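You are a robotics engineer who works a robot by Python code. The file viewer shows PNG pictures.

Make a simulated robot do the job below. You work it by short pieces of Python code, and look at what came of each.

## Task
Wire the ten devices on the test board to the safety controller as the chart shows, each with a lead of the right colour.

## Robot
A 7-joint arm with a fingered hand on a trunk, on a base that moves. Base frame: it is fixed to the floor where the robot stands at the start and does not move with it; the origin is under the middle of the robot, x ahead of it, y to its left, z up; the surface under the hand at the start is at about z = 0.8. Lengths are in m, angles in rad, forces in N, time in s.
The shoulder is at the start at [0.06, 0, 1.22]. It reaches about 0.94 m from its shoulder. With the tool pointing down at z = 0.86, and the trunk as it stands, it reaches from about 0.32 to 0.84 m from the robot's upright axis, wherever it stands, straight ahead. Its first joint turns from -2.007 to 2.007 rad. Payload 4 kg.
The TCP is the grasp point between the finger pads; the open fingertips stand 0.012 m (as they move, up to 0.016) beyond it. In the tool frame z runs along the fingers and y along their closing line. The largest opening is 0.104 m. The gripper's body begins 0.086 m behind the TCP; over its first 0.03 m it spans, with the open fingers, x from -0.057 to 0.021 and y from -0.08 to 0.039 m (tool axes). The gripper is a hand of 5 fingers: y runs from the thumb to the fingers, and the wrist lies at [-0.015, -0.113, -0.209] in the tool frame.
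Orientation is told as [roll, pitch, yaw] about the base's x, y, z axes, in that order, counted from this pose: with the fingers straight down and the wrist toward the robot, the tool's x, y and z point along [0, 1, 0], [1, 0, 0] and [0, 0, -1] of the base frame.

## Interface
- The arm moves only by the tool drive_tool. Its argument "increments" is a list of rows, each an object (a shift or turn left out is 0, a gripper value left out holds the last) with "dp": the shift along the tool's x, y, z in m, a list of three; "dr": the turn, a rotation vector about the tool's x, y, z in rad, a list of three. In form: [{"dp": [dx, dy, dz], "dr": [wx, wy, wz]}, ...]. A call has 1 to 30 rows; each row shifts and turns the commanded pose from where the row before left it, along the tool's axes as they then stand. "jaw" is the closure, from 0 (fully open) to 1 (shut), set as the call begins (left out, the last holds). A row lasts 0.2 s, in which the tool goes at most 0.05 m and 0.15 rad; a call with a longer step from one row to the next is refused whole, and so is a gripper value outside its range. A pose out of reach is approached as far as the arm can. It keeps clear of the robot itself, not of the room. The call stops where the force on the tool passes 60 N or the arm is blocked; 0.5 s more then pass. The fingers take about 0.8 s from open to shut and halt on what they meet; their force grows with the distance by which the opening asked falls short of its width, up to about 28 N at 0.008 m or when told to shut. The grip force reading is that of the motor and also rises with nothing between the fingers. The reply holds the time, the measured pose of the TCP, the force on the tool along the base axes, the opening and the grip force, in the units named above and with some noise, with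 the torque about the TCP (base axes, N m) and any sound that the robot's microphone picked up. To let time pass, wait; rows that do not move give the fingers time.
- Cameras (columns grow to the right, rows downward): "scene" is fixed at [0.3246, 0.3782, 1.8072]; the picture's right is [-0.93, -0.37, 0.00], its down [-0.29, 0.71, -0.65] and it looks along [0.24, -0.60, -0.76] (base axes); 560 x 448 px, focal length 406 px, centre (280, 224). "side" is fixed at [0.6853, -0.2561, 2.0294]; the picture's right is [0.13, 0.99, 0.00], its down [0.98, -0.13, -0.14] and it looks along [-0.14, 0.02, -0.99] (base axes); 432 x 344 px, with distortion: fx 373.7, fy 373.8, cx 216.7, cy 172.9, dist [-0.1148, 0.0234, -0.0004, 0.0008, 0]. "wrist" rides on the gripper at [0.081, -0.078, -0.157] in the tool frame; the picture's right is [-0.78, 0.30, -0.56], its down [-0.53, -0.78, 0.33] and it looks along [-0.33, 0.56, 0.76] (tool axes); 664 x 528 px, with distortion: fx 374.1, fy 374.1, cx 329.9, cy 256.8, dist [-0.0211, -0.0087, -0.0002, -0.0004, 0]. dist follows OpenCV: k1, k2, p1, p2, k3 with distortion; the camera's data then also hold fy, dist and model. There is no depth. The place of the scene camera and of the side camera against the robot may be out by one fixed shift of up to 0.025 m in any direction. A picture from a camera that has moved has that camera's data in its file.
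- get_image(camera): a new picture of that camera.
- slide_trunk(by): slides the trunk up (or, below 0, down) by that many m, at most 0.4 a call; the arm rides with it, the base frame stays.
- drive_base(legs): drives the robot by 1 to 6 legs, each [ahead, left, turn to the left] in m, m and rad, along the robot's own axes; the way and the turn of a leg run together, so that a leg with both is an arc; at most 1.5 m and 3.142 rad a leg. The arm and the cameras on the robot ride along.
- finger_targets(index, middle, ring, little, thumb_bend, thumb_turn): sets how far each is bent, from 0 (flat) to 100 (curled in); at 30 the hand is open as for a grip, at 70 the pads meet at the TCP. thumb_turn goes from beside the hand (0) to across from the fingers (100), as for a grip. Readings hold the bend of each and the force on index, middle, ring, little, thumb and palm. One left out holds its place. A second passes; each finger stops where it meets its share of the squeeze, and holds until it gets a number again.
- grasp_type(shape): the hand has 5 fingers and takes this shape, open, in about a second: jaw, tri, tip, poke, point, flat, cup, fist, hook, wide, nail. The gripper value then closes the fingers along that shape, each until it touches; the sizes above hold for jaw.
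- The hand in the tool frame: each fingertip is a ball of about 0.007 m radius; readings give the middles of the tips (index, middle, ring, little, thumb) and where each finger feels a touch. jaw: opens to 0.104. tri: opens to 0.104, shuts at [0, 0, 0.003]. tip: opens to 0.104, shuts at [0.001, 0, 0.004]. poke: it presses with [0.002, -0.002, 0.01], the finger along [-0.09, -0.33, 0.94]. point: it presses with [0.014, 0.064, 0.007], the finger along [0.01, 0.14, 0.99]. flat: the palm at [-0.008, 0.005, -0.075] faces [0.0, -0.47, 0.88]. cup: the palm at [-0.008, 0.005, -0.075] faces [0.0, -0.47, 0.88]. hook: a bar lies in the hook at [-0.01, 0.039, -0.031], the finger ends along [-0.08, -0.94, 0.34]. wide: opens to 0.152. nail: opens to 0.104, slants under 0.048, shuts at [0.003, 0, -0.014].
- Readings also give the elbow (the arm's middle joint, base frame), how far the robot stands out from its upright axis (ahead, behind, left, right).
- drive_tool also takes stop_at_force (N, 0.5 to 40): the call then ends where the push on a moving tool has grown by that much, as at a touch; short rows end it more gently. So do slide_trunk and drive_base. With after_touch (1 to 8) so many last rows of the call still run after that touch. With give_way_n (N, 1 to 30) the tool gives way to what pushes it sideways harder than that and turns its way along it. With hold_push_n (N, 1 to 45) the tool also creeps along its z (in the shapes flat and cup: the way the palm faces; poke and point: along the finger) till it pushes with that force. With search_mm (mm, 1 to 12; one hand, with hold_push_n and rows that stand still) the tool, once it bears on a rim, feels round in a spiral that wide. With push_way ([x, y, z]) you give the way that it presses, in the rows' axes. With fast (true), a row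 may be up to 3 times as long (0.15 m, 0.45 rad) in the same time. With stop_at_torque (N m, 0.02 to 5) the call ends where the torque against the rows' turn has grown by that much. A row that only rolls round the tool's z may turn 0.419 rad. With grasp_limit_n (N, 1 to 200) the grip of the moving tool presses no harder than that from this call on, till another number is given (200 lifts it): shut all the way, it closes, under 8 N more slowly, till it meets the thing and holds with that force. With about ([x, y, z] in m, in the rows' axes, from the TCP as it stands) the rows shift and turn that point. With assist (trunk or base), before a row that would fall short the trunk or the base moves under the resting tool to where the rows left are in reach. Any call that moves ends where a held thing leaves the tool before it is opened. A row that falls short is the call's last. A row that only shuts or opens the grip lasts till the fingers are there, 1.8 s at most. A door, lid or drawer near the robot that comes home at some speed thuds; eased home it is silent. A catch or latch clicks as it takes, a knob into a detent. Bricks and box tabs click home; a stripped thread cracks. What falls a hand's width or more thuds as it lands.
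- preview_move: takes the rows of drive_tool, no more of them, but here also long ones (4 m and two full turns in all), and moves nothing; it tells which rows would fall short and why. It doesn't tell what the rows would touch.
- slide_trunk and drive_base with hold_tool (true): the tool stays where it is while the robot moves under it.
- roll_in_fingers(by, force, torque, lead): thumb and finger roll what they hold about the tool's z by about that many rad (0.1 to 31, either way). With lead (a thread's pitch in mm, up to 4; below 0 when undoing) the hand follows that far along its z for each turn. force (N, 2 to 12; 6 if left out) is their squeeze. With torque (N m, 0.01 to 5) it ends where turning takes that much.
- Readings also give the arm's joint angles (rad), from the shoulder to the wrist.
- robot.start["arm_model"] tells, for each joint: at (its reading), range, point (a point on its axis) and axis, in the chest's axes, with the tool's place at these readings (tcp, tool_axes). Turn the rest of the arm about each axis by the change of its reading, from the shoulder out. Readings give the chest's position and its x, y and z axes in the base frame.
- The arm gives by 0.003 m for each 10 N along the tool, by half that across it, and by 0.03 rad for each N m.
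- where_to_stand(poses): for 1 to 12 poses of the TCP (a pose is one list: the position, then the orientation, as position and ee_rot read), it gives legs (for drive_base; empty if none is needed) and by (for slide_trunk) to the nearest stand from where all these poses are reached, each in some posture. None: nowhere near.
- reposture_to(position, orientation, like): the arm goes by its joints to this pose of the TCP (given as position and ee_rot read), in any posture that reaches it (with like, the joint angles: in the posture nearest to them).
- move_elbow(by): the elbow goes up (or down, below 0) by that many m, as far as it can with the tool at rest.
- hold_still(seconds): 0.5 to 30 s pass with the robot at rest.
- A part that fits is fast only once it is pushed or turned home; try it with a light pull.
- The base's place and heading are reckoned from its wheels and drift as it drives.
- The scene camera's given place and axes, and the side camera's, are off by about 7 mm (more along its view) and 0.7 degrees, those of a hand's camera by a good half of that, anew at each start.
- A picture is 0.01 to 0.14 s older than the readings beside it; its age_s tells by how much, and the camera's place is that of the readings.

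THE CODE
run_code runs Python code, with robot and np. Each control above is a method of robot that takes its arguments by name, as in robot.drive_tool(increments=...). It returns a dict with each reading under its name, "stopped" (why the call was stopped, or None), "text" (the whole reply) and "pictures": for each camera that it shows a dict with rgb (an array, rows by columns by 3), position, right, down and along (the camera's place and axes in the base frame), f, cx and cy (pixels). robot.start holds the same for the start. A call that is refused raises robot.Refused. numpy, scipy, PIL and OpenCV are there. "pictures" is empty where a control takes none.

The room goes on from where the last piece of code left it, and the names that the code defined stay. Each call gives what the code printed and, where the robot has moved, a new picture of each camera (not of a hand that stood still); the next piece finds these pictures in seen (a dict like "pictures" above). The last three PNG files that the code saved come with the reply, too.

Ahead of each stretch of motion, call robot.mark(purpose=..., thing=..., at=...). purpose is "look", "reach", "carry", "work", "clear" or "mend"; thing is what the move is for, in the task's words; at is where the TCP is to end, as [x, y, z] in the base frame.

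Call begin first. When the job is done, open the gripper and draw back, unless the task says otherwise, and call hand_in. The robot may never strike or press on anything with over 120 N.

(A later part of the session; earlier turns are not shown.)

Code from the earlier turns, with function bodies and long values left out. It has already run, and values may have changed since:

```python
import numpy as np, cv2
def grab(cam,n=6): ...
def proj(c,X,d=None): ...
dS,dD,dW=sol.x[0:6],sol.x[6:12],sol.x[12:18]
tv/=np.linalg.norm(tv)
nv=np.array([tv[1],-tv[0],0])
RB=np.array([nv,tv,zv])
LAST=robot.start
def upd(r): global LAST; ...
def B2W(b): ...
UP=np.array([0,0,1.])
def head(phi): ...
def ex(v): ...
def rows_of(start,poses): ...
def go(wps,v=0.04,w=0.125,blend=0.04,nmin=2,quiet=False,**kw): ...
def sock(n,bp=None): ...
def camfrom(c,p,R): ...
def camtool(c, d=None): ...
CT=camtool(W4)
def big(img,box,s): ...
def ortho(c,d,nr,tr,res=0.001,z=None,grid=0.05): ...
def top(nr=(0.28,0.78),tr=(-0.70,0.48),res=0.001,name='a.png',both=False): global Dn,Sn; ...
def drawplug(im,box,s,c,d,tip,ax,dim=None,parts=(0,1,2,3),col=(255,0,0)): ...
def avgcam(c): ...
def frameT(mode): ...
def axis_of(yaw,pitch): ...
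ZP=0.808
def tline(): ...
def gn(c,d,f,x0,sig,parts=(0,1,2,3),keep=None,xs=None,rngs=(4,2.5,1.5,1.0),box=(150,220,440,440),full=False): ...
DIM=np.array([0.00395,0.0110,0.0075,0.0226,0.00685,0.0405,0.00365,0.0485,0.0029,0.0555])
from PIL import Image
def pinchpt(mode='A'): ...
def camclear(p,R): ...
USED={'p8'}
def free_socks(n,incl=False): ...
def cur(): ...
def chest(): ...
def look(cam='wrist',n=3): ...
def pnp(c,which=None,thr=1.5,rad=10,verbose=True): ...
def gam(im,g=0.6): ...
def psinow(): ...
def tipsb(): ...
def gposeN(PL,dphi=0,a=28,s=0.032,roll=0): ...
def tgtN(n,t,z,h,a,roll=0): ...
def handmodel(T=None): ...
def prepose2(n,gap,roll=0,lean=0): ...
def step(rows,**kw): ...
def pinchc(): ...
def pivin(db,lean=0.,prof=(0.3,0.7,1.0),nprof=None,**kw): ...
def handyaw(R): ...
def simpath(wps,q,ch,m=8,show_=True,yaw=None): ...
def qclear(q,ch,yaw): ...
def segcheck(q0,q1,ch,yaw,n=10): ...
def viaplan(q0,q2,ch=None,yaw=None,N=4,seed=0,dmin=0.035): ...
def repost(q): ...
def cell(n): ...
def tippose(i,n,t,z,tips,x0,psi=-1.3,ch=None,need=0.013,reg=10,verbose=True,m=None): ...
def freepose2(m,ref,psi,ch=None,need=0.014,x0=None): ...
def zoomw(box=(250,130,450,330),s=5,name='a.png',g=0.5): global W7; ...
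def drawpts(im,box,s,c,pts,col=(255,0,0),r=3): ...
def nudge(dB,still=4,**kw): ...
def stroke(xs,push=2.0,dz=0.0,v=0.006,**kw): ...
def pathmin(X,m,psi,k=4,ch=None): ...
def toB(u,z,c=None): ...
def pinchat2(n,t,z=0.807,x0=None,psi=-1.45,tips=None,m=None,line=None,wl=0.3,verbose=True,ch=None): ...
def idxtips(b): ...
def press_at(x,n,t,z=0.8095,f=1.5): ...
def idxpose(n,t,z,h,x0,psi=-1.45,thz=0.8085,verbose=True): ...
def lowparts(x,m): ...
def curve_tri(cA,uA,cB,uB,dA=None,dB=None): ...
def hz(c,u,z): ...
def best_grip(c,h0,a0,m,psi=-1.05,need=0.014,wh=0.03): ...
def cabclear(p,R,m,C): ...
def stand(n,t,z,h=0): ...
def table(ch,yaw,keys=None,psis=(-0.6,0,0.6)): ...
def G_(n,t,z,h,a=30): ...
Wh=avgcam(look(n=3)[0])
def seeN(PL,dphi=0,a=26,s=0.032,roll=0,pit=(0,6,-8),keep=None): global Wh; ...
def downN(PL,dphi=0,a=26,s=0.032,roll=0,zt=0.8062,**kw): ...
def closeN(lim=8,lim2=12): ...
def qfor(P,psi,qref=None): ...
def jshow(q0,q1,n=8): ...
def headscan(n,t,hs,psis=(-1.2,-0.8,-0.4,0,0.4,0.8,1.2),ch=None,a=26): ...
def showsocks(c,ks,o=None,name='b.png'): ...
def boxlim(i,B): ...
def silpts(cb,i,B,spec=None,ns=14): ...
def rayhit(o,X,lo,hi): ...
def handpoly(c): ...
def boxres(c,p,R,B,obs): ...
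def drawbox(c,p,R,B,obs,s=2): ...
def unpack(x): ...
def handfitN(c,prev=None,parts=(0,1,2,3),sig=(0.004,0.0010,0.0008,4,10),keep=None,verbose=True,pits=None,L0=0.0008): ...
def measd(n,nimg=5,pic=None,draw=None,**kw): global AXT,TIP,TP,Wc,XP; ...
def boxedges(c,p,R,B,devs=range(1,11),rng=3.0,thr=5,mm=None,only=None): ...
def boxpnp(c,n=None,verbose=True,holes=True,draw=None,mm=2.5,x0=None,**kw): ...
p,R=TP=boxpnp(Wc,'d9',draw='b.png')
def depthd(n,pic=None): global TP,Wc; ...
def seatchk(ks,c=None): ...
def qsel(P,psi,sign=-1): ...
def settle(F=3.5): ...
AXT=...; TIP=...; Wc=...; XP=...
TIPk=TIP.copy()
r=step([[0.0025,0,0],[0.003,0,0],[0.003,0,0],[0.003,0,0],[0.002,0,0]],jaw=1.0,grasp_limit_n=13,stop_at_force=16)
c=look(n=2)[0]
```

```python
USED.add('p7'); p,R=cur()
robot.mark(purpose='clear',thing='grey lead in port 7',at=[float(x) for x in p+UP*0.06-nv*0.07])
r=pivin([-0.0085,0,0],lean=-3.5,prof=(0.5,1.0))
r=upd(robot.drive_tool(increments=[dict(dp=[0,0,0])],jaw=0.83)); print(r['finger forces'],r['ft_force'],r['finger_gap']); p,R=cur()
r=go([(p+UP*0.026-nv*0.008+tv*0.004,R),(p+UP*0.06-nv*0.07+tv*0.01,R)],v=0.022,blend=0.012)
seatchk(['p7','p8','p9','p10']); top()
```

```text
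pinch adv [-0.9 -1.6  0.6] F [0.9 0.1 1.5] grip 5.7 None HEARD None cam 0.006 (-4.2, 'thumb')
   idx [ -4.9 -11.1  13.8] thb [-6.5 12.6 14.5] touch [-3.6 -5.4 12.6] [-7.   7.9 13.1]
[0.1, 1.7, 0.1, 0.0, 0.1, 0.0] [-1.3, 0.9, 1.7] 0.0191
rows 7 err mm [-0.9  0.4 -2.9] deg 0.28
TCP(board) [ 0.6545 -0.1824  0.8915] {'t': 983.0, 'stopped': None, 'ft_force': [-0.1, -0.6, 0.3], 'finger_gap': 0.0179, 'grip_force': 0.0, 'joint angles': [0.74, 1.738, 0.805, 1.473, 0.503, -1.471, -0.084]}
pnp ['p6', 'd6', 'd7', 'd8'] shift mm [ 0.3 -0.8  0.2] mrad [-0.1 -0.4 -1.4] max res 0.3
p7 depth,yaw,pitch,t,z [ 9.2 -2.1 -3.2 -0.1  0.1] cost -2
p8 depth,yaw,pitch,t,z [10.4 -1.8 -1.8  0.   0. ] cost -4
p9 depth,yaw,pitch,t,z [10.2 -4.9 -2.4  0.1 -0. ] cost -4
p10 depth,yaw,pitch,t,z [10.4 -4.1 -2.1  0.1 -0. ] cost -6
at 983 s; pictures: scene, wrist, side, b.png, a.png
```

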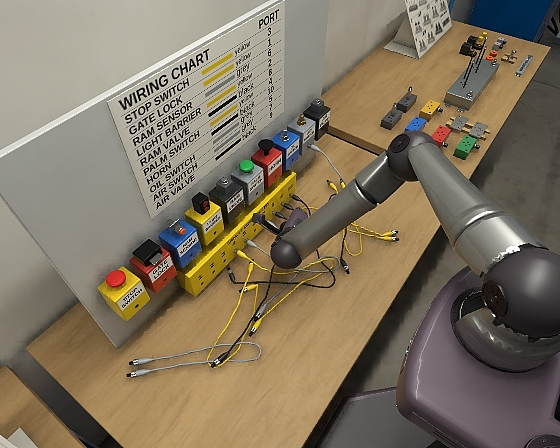

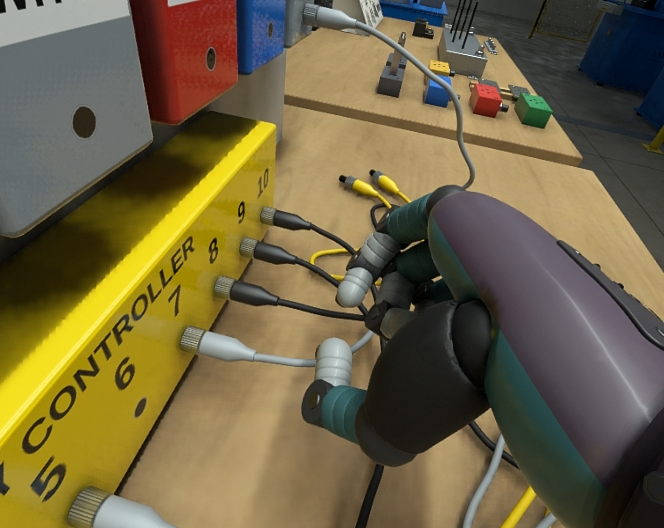

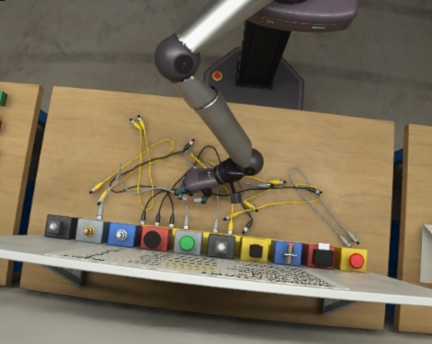

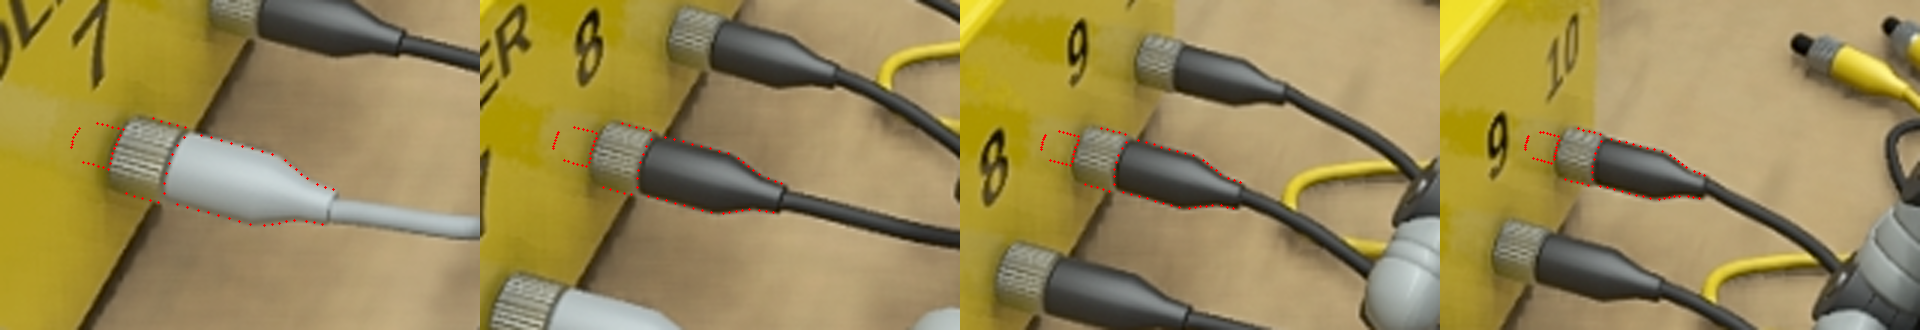

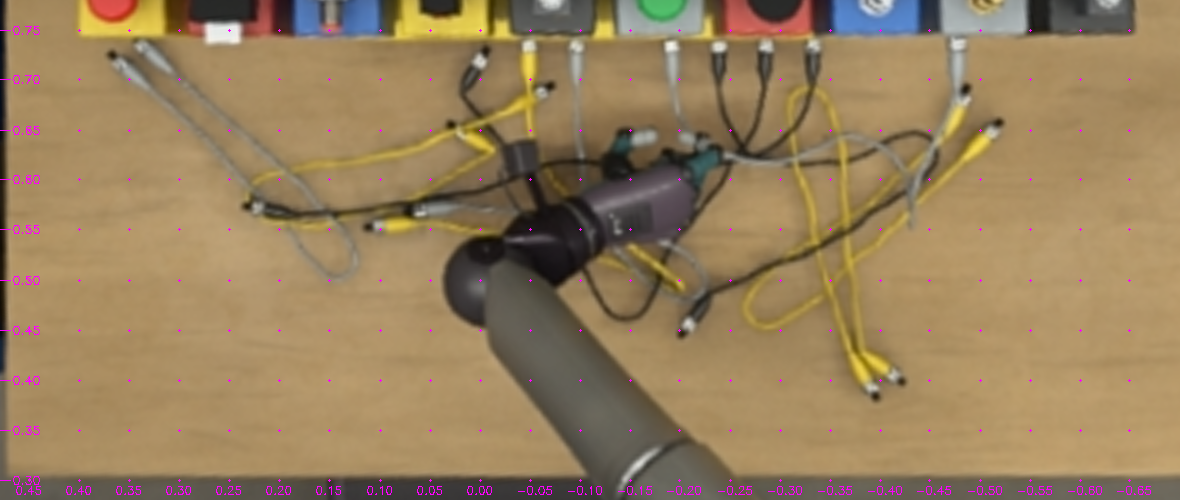

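```python
c=avgcam(look(n=10)[0]); p_,R_,o=pnp(c,free_socks('p7')); cc=camfrom(c,p_,R_); ims=[]
for k in ('p7','p8','p9','d9'):
    u=proj(cc,sock(k),dW); y0=int(max(0,u[1]-20)); box=(int(u[0]-15),y0,int(u[0]-15)+70,y0+44); im=big(gam(c['rgb'],0.8),box,10); drawplug(im,box,10,cc,dW,sock(k)+0.0105*nv,nv); ims.append(im)
Image.fromarray(np.vstack([np.hstack(ims[:2]),np.hstack(ims[2:])])).save('b.png')
```

```text
pnp ['p6', 'd6', 'd7', 'd8'] shift mm [ 0.3 -0.8  0.2] mrad [-0.1 -0.5 -1.4] max res 0.2
at 983 s; pictures: b.png
```

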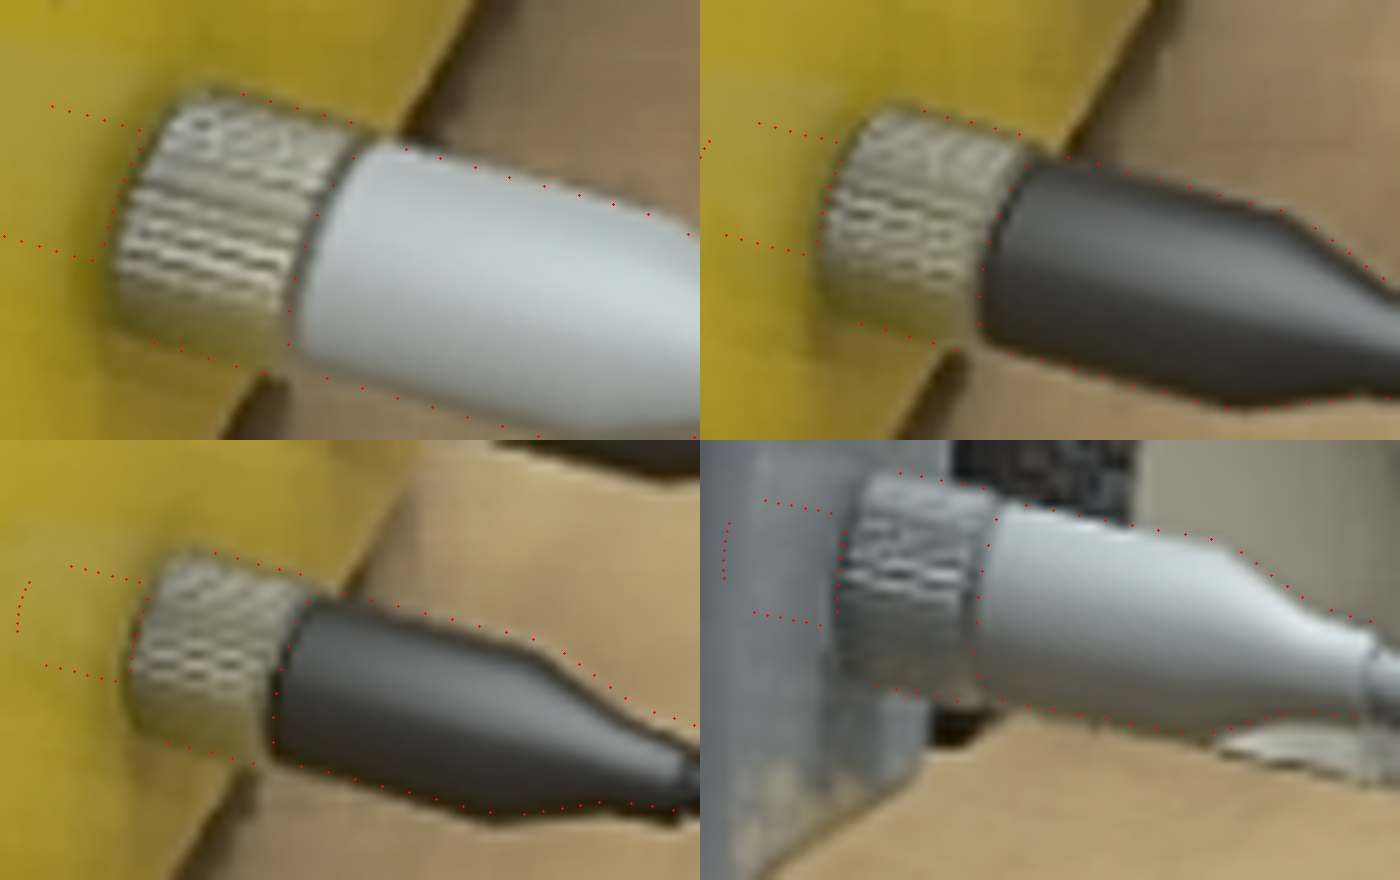

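```python
CHW,YW=chest(); q=np.array(LAST['joint angles']); print(psinow())
PL=np.array([0.575,0.237,80.]); g,R=gposeN(PL,0,26); HV=(g+UP*0.045-head(80)*0.006,R)
simpath([tgtN(0.58,0.0,0.93,40,27),HV,(g,R)],q,CHW)
qh=qsel(HV,0.3); print(qh.round(2)); jshow(q,qh,6)
```

```text
1.0700000000000003
0 [0.584 0.002 0.916] [ 0.79  1.56  0.74  1.97  0.3  -1.12 -0.24] margin 0.56 step 0.09 E [ 0.37 -0.23  1.34] W [0.43 0.02 1.1 ] arm/board 0.174 hand 0.098 chest 0.146
1 [0.57  0.204 0.839] [ 0.42  1.73  0.7   1.72  0.05 -0.81 -0.42] margin 0.69 step 0.06 E [ 0.44 -0.12  1.27] W [0.44 0.12 1.02] arm/board 0.255 hand 0.056 chest 0.149
2 [0.571 0.21  0.794] [ 0.39  1.84  0.68  1.59 -0.02 -0.78 -0.39] margin 0.86 step 0.02 E [ 0.43 -0.11  1.24] W [0.44 0.13 0.98] arm/board 0.254 hand 0.011 chest 0.187
[-0.08  1.48  0.22  1.72 -0.02 -0.8   0.36]
   [ 0.65  -0.179  0.907] yaw -3 lean 31 roll 15 clear 0.011 0.193
   [ 0.676 -0.102  0.903] yaw 11 lean 33 roll 14 clear -0.017 0.203
   [ 0.684 -0.023  0.896] yaw 26 lean 34 roll 13 clear -0.024 0.211
   [0.673 0.051 0.886] yaw 41 lean 34 roll 11 clear -0.013 0.215
   [0.647 0.115 0.875] yaw 55 lean 32 roll 8 clear 0.008 0.215
   [0.611 0.166 0.864] yaw 68 lean 30 roll 5 clear -0.004 0.208
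   [0.569 0.2   0.853] yaw 80 lean 26 roll -0 clear -0.015 0.199
at 983 s; pictures: none, as the robot has not moved
```

```python
robot.mark(purpose='reach',thing='black lead to the HORN',at=[float(x) for x in g])
r=go([tgtN(0.59,0.0,0.92,40,27),HV],v=0.04,jaw=0.78,grasp_limit_n=8)
PL=seeN(PL,pit=(0,8,-8))
Image.fromarray(ortho(Wh,dW,(0.48,0.68),(0.10,0.32),0.00025,z=0.805)).save('b.png')
```

```text
rows 14 err mm [ 1.9 -0.1  0.7] deg 0.23
TCP(board) [0.5721 0.2038 0.8398] {'t': 986.3, 'stopped': None, 'ft_force': [-0.1, 0.0, 0.2], 'finger_gap': 0.0234, 'grip_force': 0.3, 'joint angles': [0.424, 1.703, 0.705, 1.749, 0.068, -0.813, -0.426]}
lying [5.8000e-01 2.3800e-01 8.0804e+01 1.8887e+00 1.2000e-03] cost 21
shift [5.  1.  0.8]
at 986 s; pictures: scene, wrist, side, a.png, b.png
```

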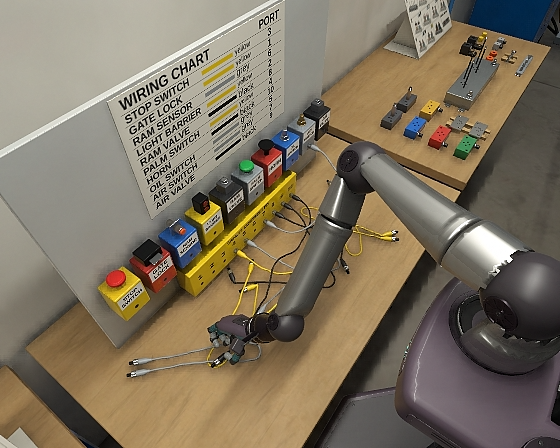

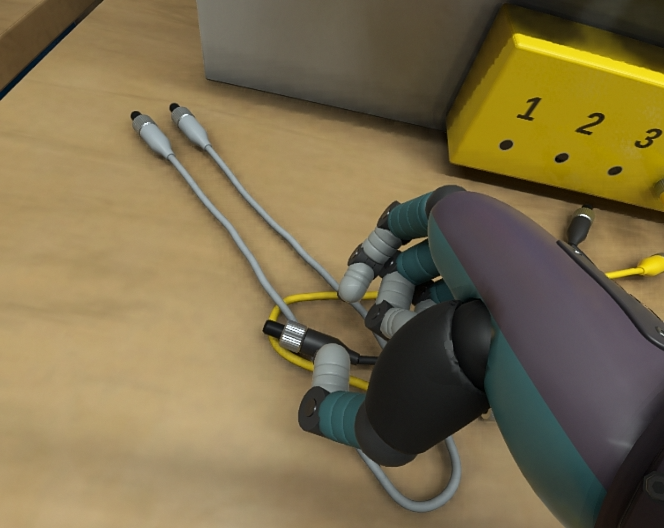

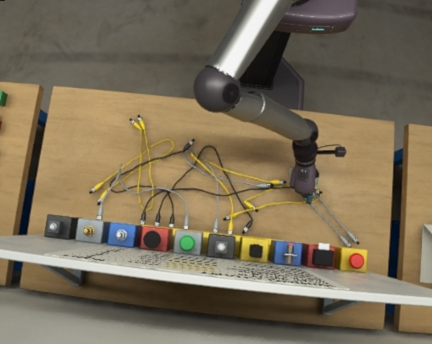

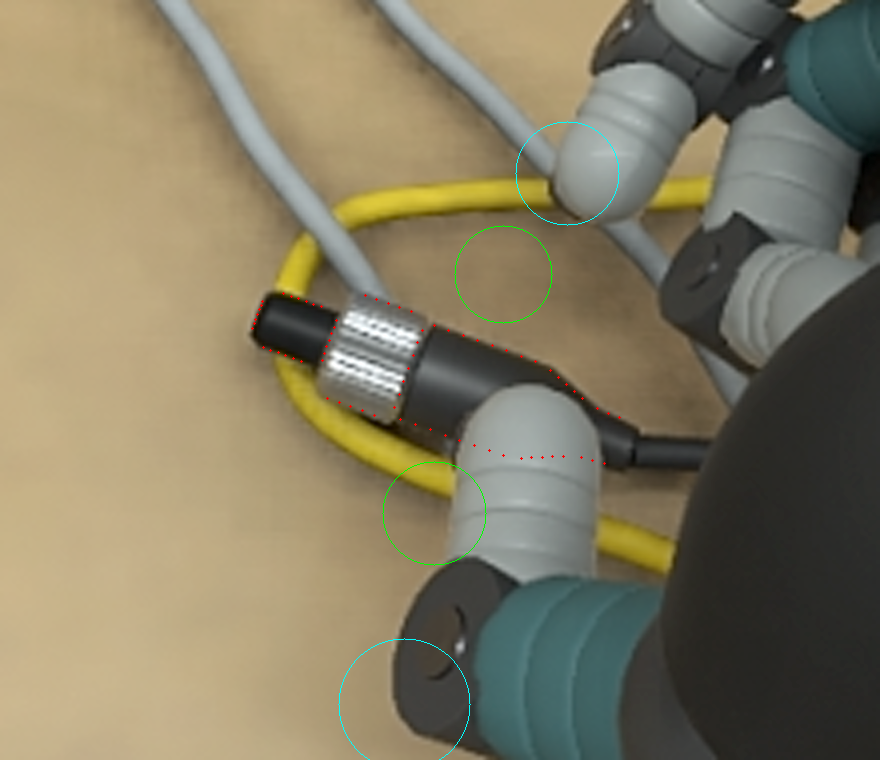

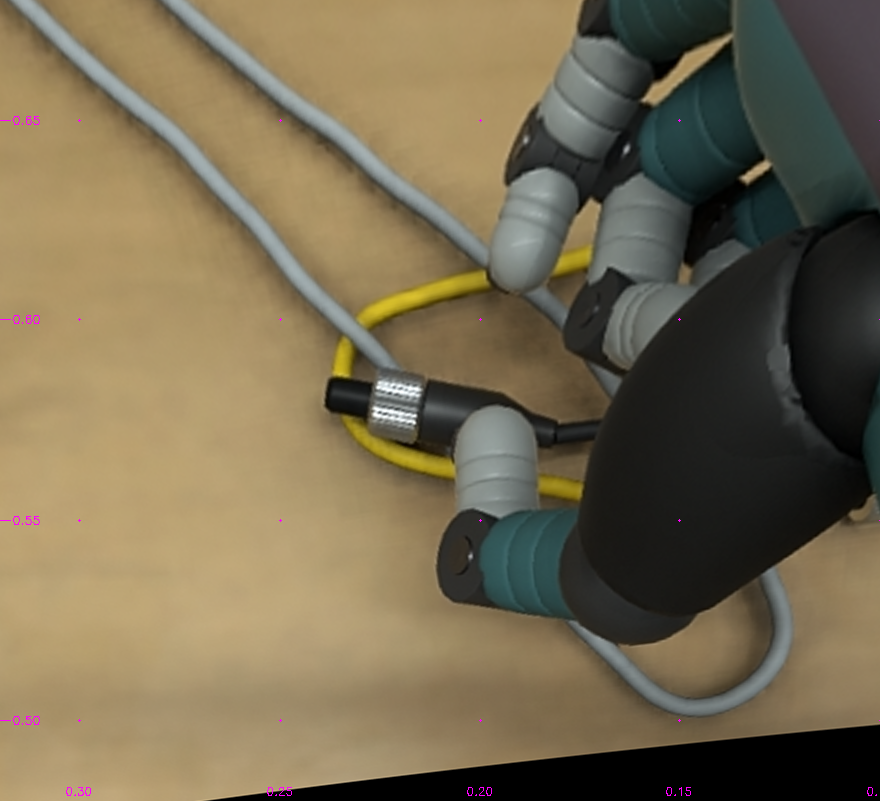

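```python
def freelying(c,PL,z0s=(0,0.003,0.006),pit=(-8,0,8),keep=None,sz=0.004):
    ct=camtool(c); ut=proj(ct,c['tips'][4],dW); ui=proj(ct,c['tips'][0],dW)
    kp=keep or (lambda u:(np.linalg.norm(u-ut,axis=1)>22)&(np.linalg.norm(u-ui,axis=1)>16)&~((u[:,0]>ut[0]-22)&(u[:,1]>ut[1]))&(u[:,0]<368))
    f=lambda x:(B2W([x[0],x[1],x[4]]),axis_of(x[2],x[3]),DIM); o=np.array(c['position']); X0=B2W([PL[0],PL[1],ZP]); out=[]
    u=proj(c,X0,dW); box=(int(max(0,u[0]-110)),int(max(0,u[1]-110)),int(u[0]+130),int(u[1]+130))
    for dz in z0s:
        b=RB@(X0+(o-X0)*dz/(o[2]-ZP))
        for pi in pit:
            x,sd,cost,st=gn(c,dW,f,np.array([b[0],b[1],PL[2],0,ZP+0.002]),[0.01,0.01,8,10,sz],xs=[b[0],b[1],PL[2],pi,b[2]],box=box,full=True,keep=kp); out.append((cost+2*(60-sum(v[1] for v in st.values())),x,sd))
    out.sort(key=lambda o:o[0])
    for cost,x,sd in out[:3]: print('tip',x[[0,1,4]].round(4),'yaw %.1f pitch %.1f'%(x[2],x[3]),'z at pinch %.4f'%(x[4]-0.031*np.sin(np.radians(x[3]))),'sd z %.1f pitch %.1f'%(sd[4]*1e3,sd[3]),'cost %.0f'%cost)
    return out[0][1],f
Wh=avgcam(look(n=8)[0]); xf,ff_=freelying(Wh,PL)
S_=grab('scene',10); u=proj(S_,B2W([0.575,0.21,0.81]),dS); box=(int(u[0]-30),int(u[1]-25),int(u[0]+30),int(u[1]+25)); Image.fromarray(gam(big(S_['rgb'],box,14),0.8)).save('b.png')
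Image.fromarray(gam(big(Wh['rgb'],(250,280,400,410),7),0.7)).save('a.png')
```

```text
tip [0.5786 0.2376 0.8131] yaw 79.7 pitch -0.1 z at pinch 0.8132 sd z 1.1 pitch 1.0 cost 13
tip [0.5785 0.2376 0.8134] yaw 79.7 pitch -0.1 z at pinch 0.8135 sd z 1.0 pitch 1.0 cost 13
tip [0.5786 0.2377 0.8131] yaw 79.9 pitch 0.3 z at pinch 0.8130 sd z 1.1 pitch 1.0 cost 13
at 986 s; pictures: b.png, a.png
```

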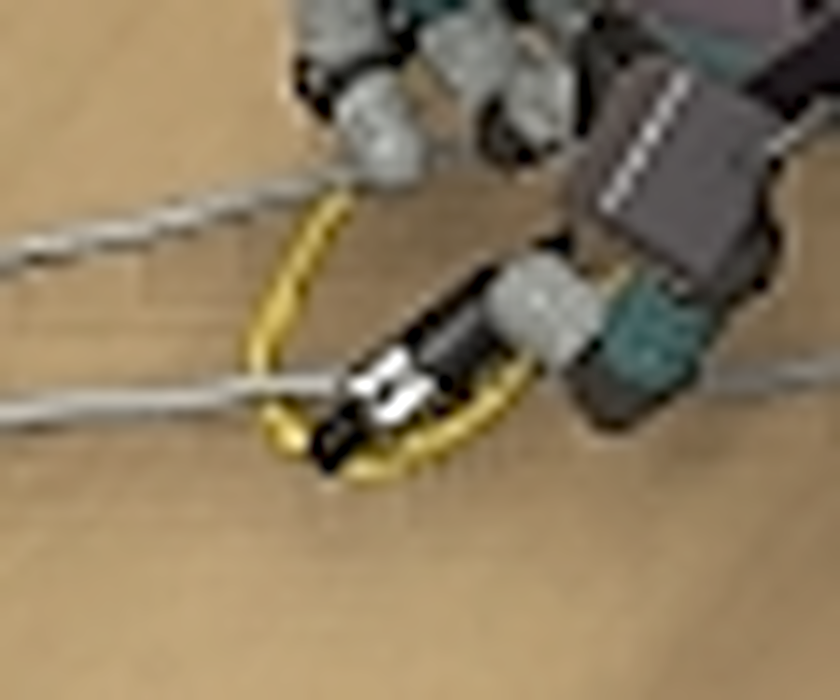

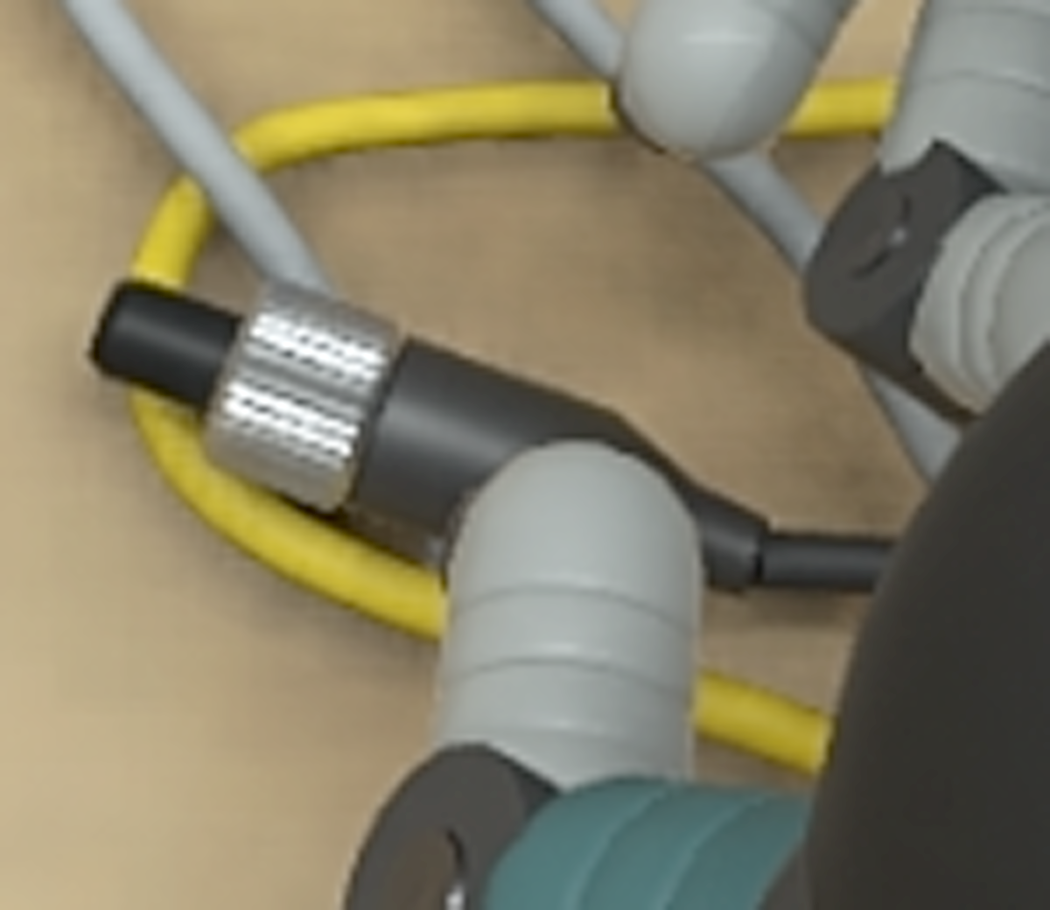

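```python
PL=np.array([xf[0],xf[1],xf[2]])
r=downN(PL,a=25,roll=9,zt=0.8120,jaw=0.82)
Wn=avgcam(look(n=2)[0]); Image.fromarray(gam(big(Wn['rgb'],(240,240,440,440),4),0.8)).save('a.png')
```

```text
rows 8 err mm [ 1.2 -0.5  3.3] deg 0.45
TCP(board) [0.5743 0.2091 0.8012] {'t': 988.4, 'stopped': None, 'ft_force': [-0.1, 0.6, 6.9], 'finger_gap': 0.0185, 'grip_force': 0.0, 'joint angles': [0.346, 1.719, 0.674, 1.599, 0.237, -0.621, -0.454]}
F [-0.1, 0.6, 6.9] M [-0.12, -0.18, 0.03] [0.0, 0.0, 0.0, 0.0, 0.1, 0.0] touch [] tips [[0.5913, 0.2033, 0.8127], [0.559, 0.2079, 0.8178]]
at 988 s; pictures: scene, wrist, side, a.png
```

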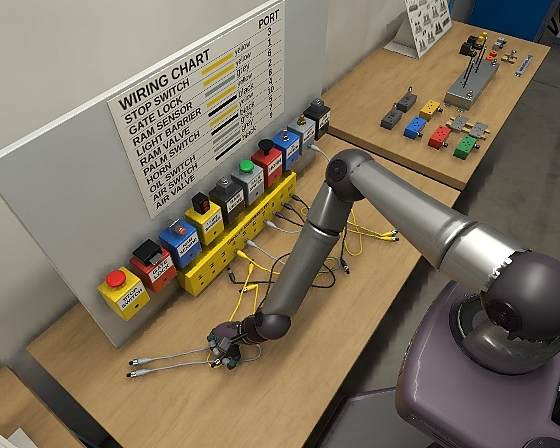

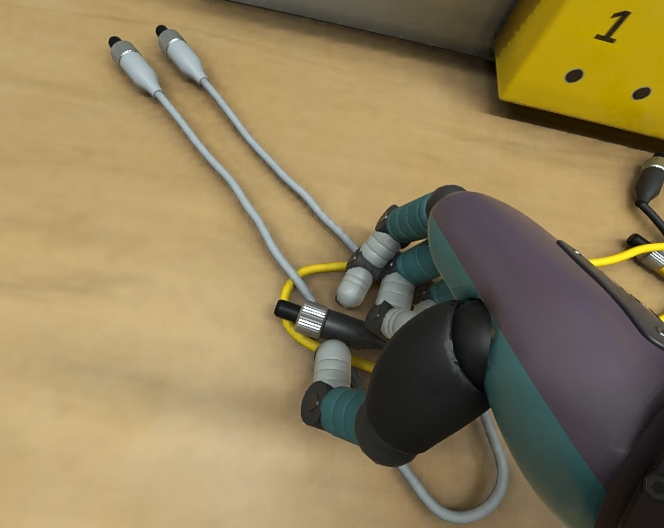

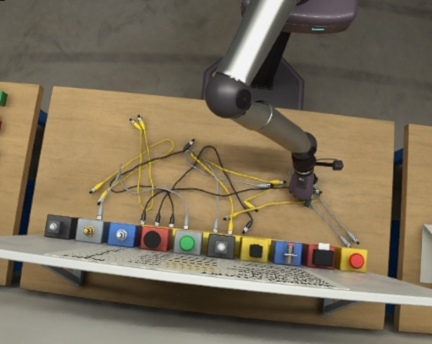

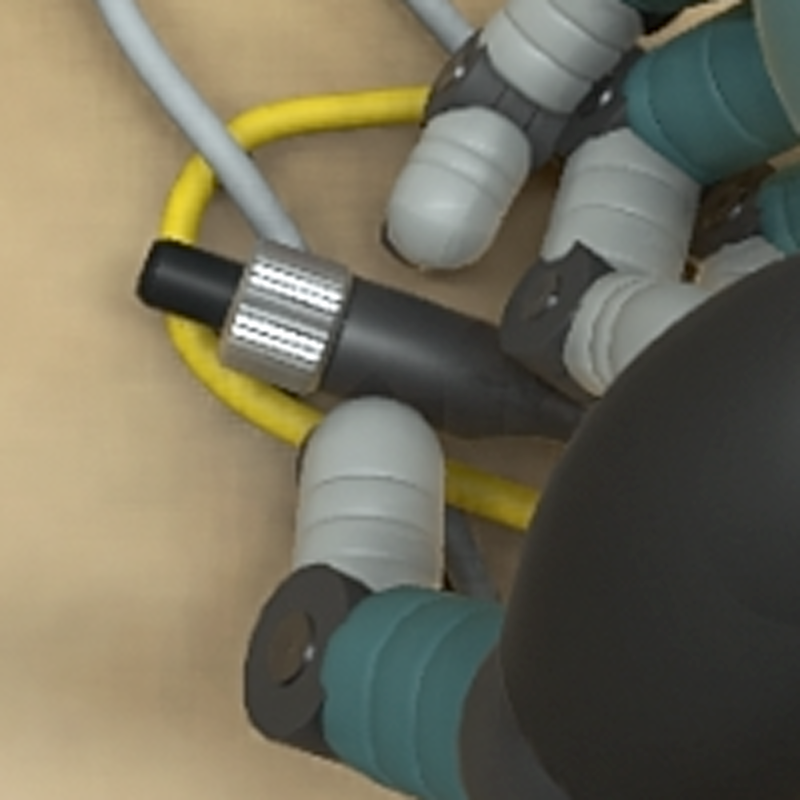

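```python
def contactpt():
    p,R=cur(); F=np.array(LAST['ft_force']); Mo=np.array(LAST['moment']); r0=np.cross(F,Mo)/(F@F); lam=(0.806-p[2]-r0[2])/F[2]; return (RB@(p+r0+lam*F)).round(3)
p,R=cur(); pc=pinchc(); P0=p+R@pc; ps=[]
for s in (0.5,1):
    S=ex(head(PL[2])*np.radians(-5.5*s))@R; ps.append((P0-S@pc,S))
r=upd(robot.drive_tool(increments=rows_of((p,R),ps))); print(r['ft_force'],r['finger forces'],contactpt(),tipsb()[[0,4]])
Wn=avgcam(look(n=3)[0]); Image.fromarray(gam(big(Wn['rgb'],(240,240,440,440),4),0.8)).save('a.png'); xf2,_=freelying(Wn,PL,z0s=(0.003,0.006),pit=(0,8))
```

```text
[-1.8, 0.0, 3.7] [0.1, 0.4, 0.0, 0.0, 0.3, 0.0] [0.582 0.2   0.806] [[0.5916 0.203  0.8116]
 [0.5578 0.2085 0.8151]]
tip [0.5756 0.2372 0.8143] yaw 81.9 pitch -0.9 z at pinch 0.8148 sd z 0.6 pitch 0.8 cost 21
tip [0.5754 0.2372 0.8148] yaw 81.9 pitch -0.8 z at pinch 0.8152 sd z 0.6 pitch 0.8 cost 24
tip [0.5785 0.2375 0.8083] yaw 77.8 pitch 10.0 z at pinch 0.8029 sd z 0.8 pitch 0.9 cost 48
at 989 s; pictures: scene, wrist, side, a.png
```

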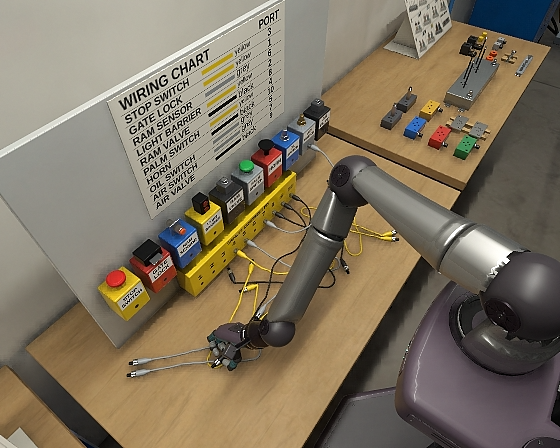

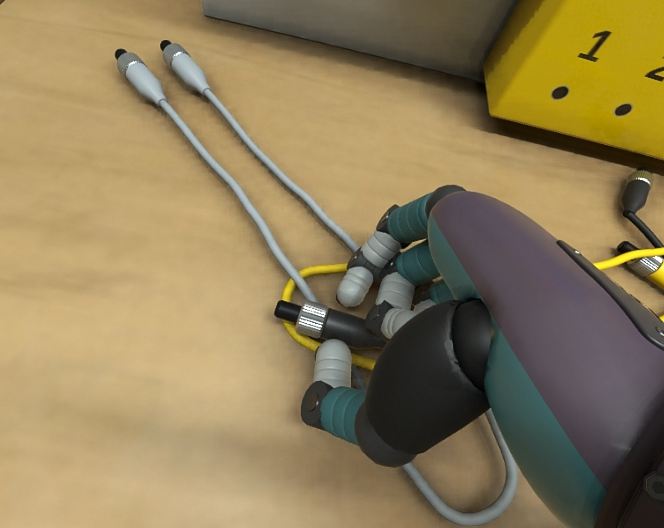

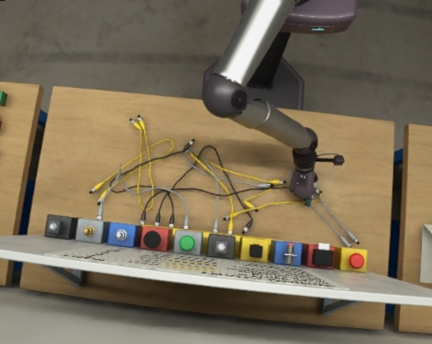

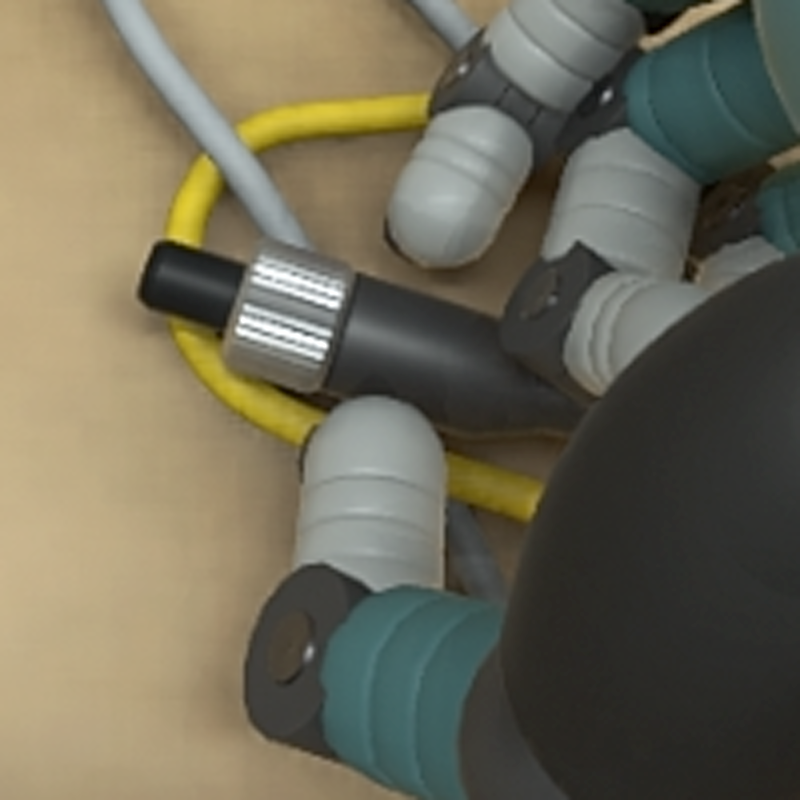

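```python
def held(prev=(0.0305,0.002,0.014,0,7),name='a.png'):
    global Wc,XP,TIP,AXT
    Wc=avgcam(look(n=4)[0]); XP,TIP,AXT=handfitN(Wc,prev); d=pinchpt('A')[1]; print('delta by touch',None if d is None else round(d*1e3,1))
    box=(220,250,400,400); im=big(gam(Wc['rgb'],0.85),box,4); drawplug(im,box,4,CT,dW,TIP,AXT); Image.fromarray(im).save(name)
r=closeN(); held()
```

```text
shut 7.8 0.0093 [7.0, 0.1, 0.0, 0.1, 7.1, 0.0] [-1.4, 0.1, 2.5] [0.812  0.8165]
lift None 5.1 0.0072 [6.5, 0.1, 0.0, 0.0, 6.4, 0.0] [0.8229 0.8264]
   idx [ -3.2 -11.1  13.6] thb [-6.2 14.3 15.1] touch [-4.5 -5.7 11.7] [-4.8  8.9 12.2]
hand: s,L,U,yaw,pitch [30.4  2.9 14.3  3.   7.4] sd [0.1 0.2 0.4 0.3 0.6] spread [0.1 0.1 0.2 0.4 0.8] 6 finger mid [-4.7  1.6 14.3] cost 20
delta by touch -6.2
at 992 s; pictures: scene, wrist, side, a.png
```

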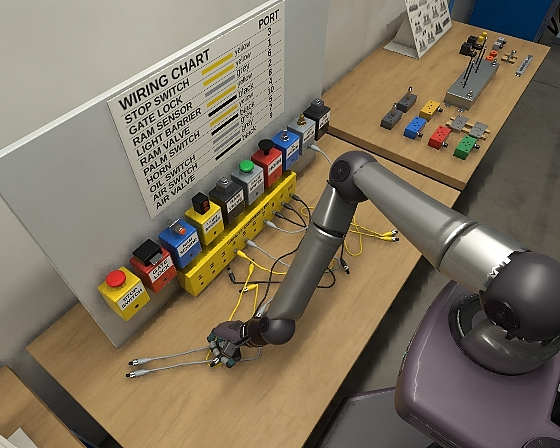

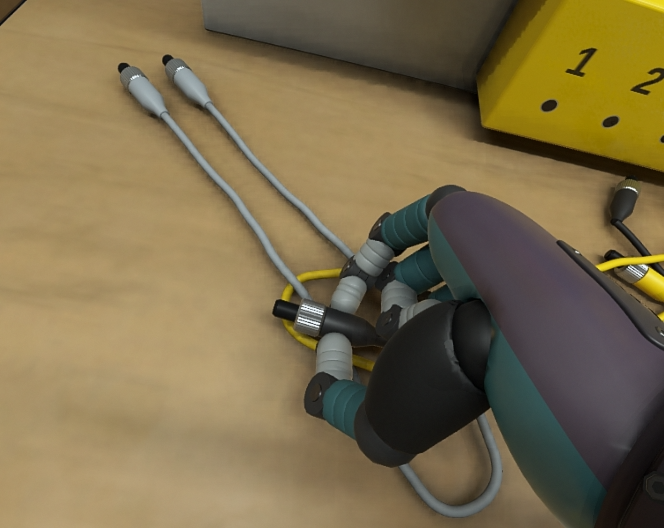

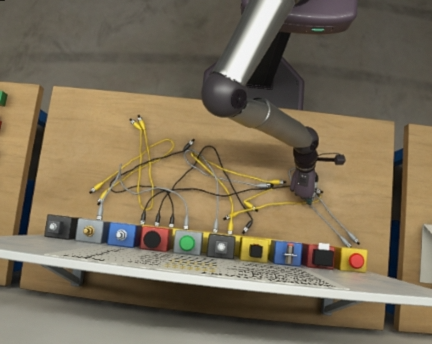

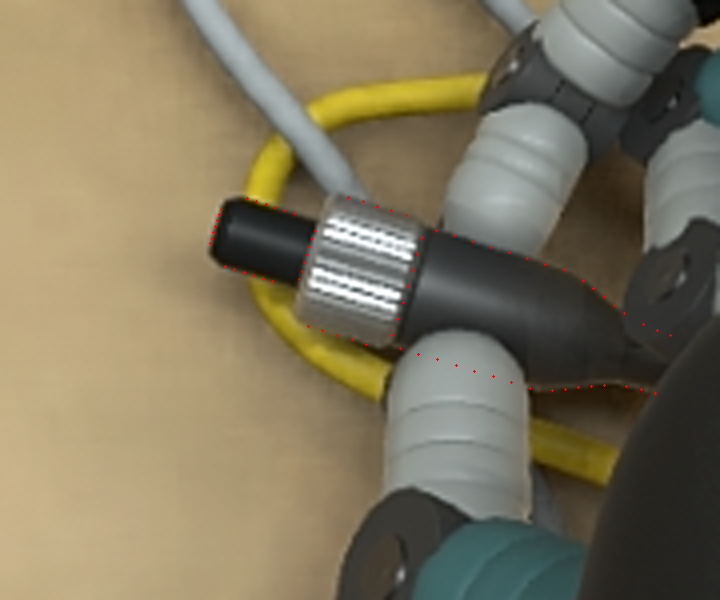

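```python
def dpic(c=None):
    c=c or Wc; m=(np.array(c['tips'])[[0,4]]@np.array(frameT('A')).T).mean(0); return (-(XP[1]-m[1])*0.8+(XP[2]-m[2])*0.57)/0.57*1e3
print('delta pic %.1f'%dpic())
pp,Rp=prepose2('d7',0.008,0,2)
robot.mark(purpose='carry',thing='black lead to the HORN',at=[float(x) for x in pp])
r=go([tgtN(0.565,0.195,0.845,78,26),tgtN(0.515,0.06,0.85,55,27)],v=0.025); tline(); print(r['finger_gap']); held(XP); print('delta pic %.1f'%dpic())
```

```text
delta pic -2.0
rows 9 err mm [ 1.1 -1.2  1.7] deg 0.34
TCP(board) [0.5197 0.0622 0.8379] {'t': 994.4, 'stopped': None, 'ft_force': [-0.1, 0.1, 0.0], 'finger_gap': 0.0072, 'grip_force': 5.5, 'joint angles': [0.757, 1.765, 0.592, 1.953, -0.049, -1.121, -0.236]}
   idx [ -3.2 -11.1  13.6] thb [-6.2 14.3 15.1] touch [-4.1 -5.9 11.1] [-5.2  9.6 12. ]
0.0072
hand: s,L,U,yaw,pitch [30.6  2.4 13.2  3.1  8. ] sd [0.1 0.2 0.4 0.3 0.6] spread [0.  0.1 0.3 0.3 0.6] 9 finger mid [-4.7  1.6 14.3] cost 18
delta by touch -7.3
delta pic -2.2
at 994 s; pictures: scene, wrist, side, a.png
```

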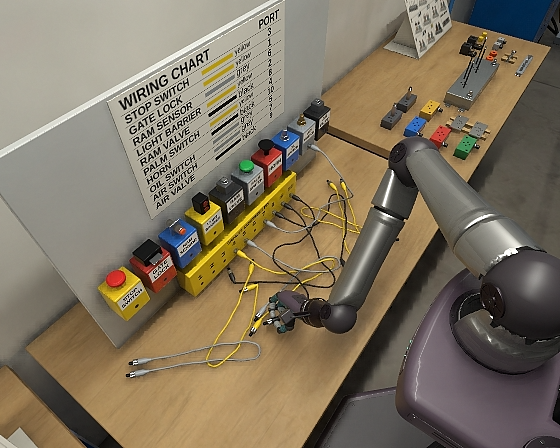

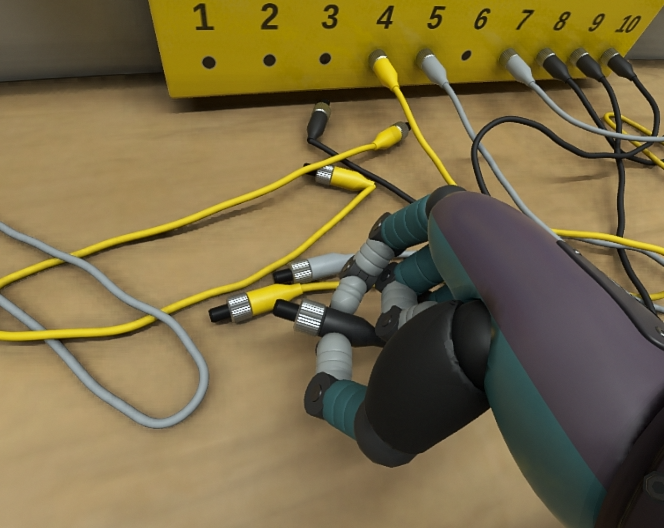

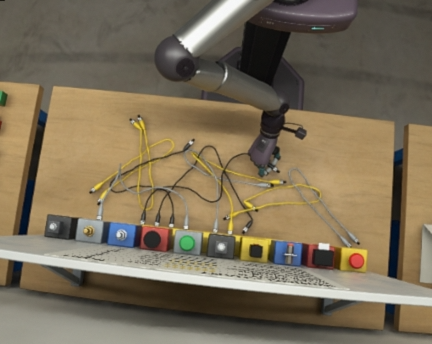

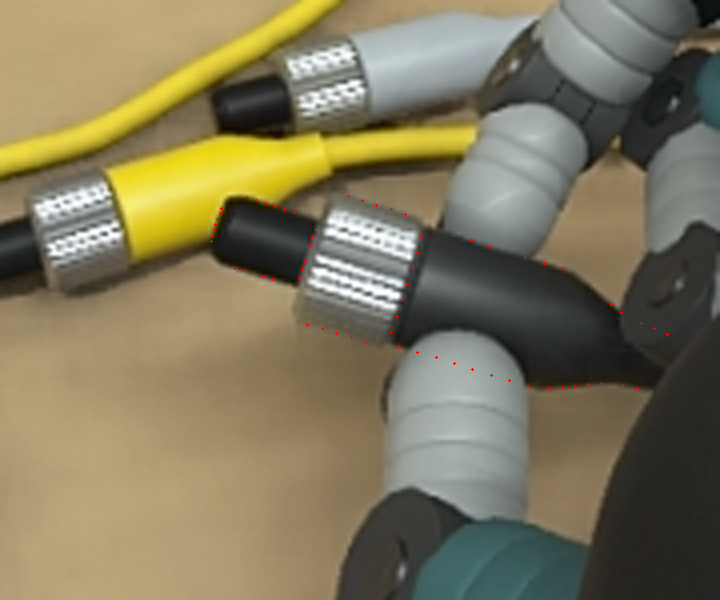

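```python
robot.mark(purpose='mend',thing='black lead: deepen the grip on its plug',at=[float(x) for x in tgtN(0.485,0.04,0.808,50,25)[0]])
r=go([tgtN(0.487,0.042,0.826,51,25),tgtN(0.485,0.04,0.8115,50,25)],v=0.012,blend=0.006); print(tipsb()[[0,4]])
R=cur()[1]; z=tipsb()[[0,4],2].mean()
r=upd(robot.drive_tool(increments=[dict(dp=[0,0,0])]+[dict(dp=list(R.T@(-UP*(z-0.8058)/2)))]*2,jaw=0.83,grasp_limit_n=8)); print(r['ft_force'],r['finger forces'],tipsb()[[0,4]])
Wn=avgcam(look(n=2)[0]); Image.fromarray(gam(big(Wn['rgb'],(240,240,440,440),4),0.8)).save('b.png')
```

```text
rows 7 err mm [-1.5 -0.5 -0.4] deg 0.3
TCP(board) [0.4871 0.0422 0.7971] {'t': 996.2, 'stopped': None, 'ft_force': [-0.7, -0.4, 0.2], 'finger_gap': 0.0072, 'grip_force': 5.7, 'joint angles': [0.791, 1.866, 0.527, 1.916, -0.08, -1.206, -0.192]}
[[0.4947 0.034  0.811 ]
 [0.4735 0.0482 0.8129]]
[-0.9, -1.0, 9.3] [2.6, 3.0, 0.1, 0.1, 3.5, 0.1] [[0.4995 0.0299 0.807 ]
 [0.473  0.0509 0.8066]]
at 998 s; pictures: scene, wrist, side, b.png
```

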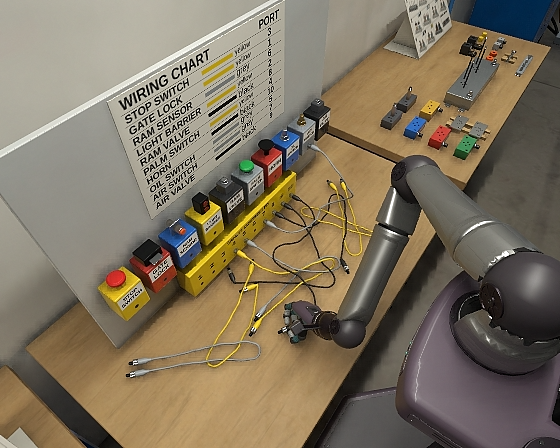

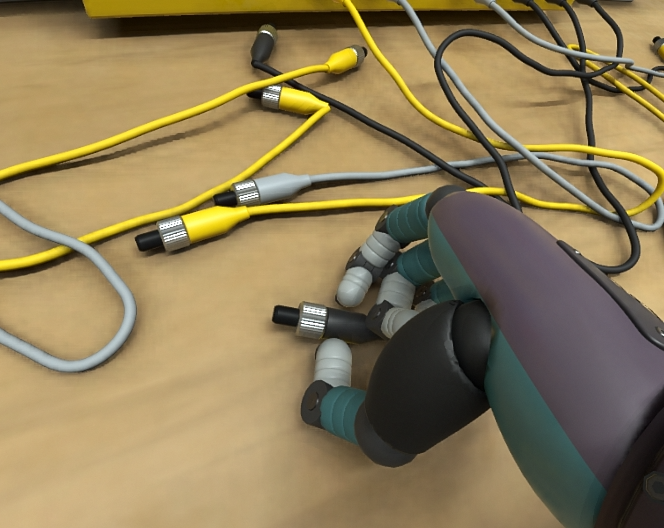

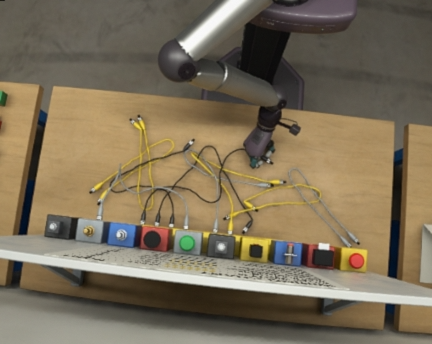

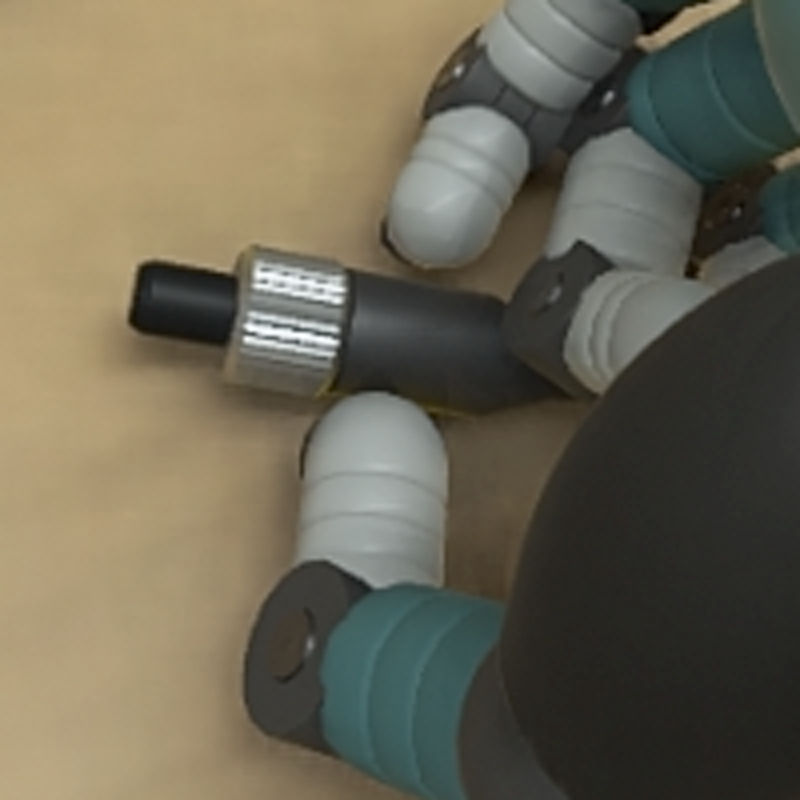

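```python
R=cur()[1]
r=upd(robot.drive_tool(increments=[dict(dp=list(R.T@(UP*0.0012)))]+[dict(dp=[0,0,0])]*2,jaw=1.0,grasp_limit_n=8)); print(r['finger_gap'],r['finger forces'],r['ft_force'])
r=upd(robot.drive_tool(increments=[dict(dp=list(R.T@(UP*d))) for d in (0.003,0.004,0.005)],jaw=1.0,grasp_limit_n=12)); print(r['finger_gap'],r['finger forces']); tline(); held(); print('delta pic %.1f'%dpic())
```

```text
0.0109 [9.5, 0.1, 0.1, 0.0, 7.7, 0.0] [-0.7, -0.7, 3.9]
0.0092 [5.4, 0.0, 0.1, 0.1, 5.5, 0.0]
   idx [ -4.1 -10.2  13.8] thb [-5.3 13.8 13.6] touch [-4.7 -6.7 13.4] [-4.4  7.7 15. ]
hand: s,L,U,yaw,pitch [30.3  1.9 16.2  8.  12.9] sd [0.1 0.2 0.4 0.3 0.6] spread [0.  0.  0.1 0.  0. ] 7 finger mid [-4.7  1.8 13.7] cost 19
delta by touch 1.3
delta pic 2.3
at 1000 s; pictures: scene, wrist, side, a.png
```

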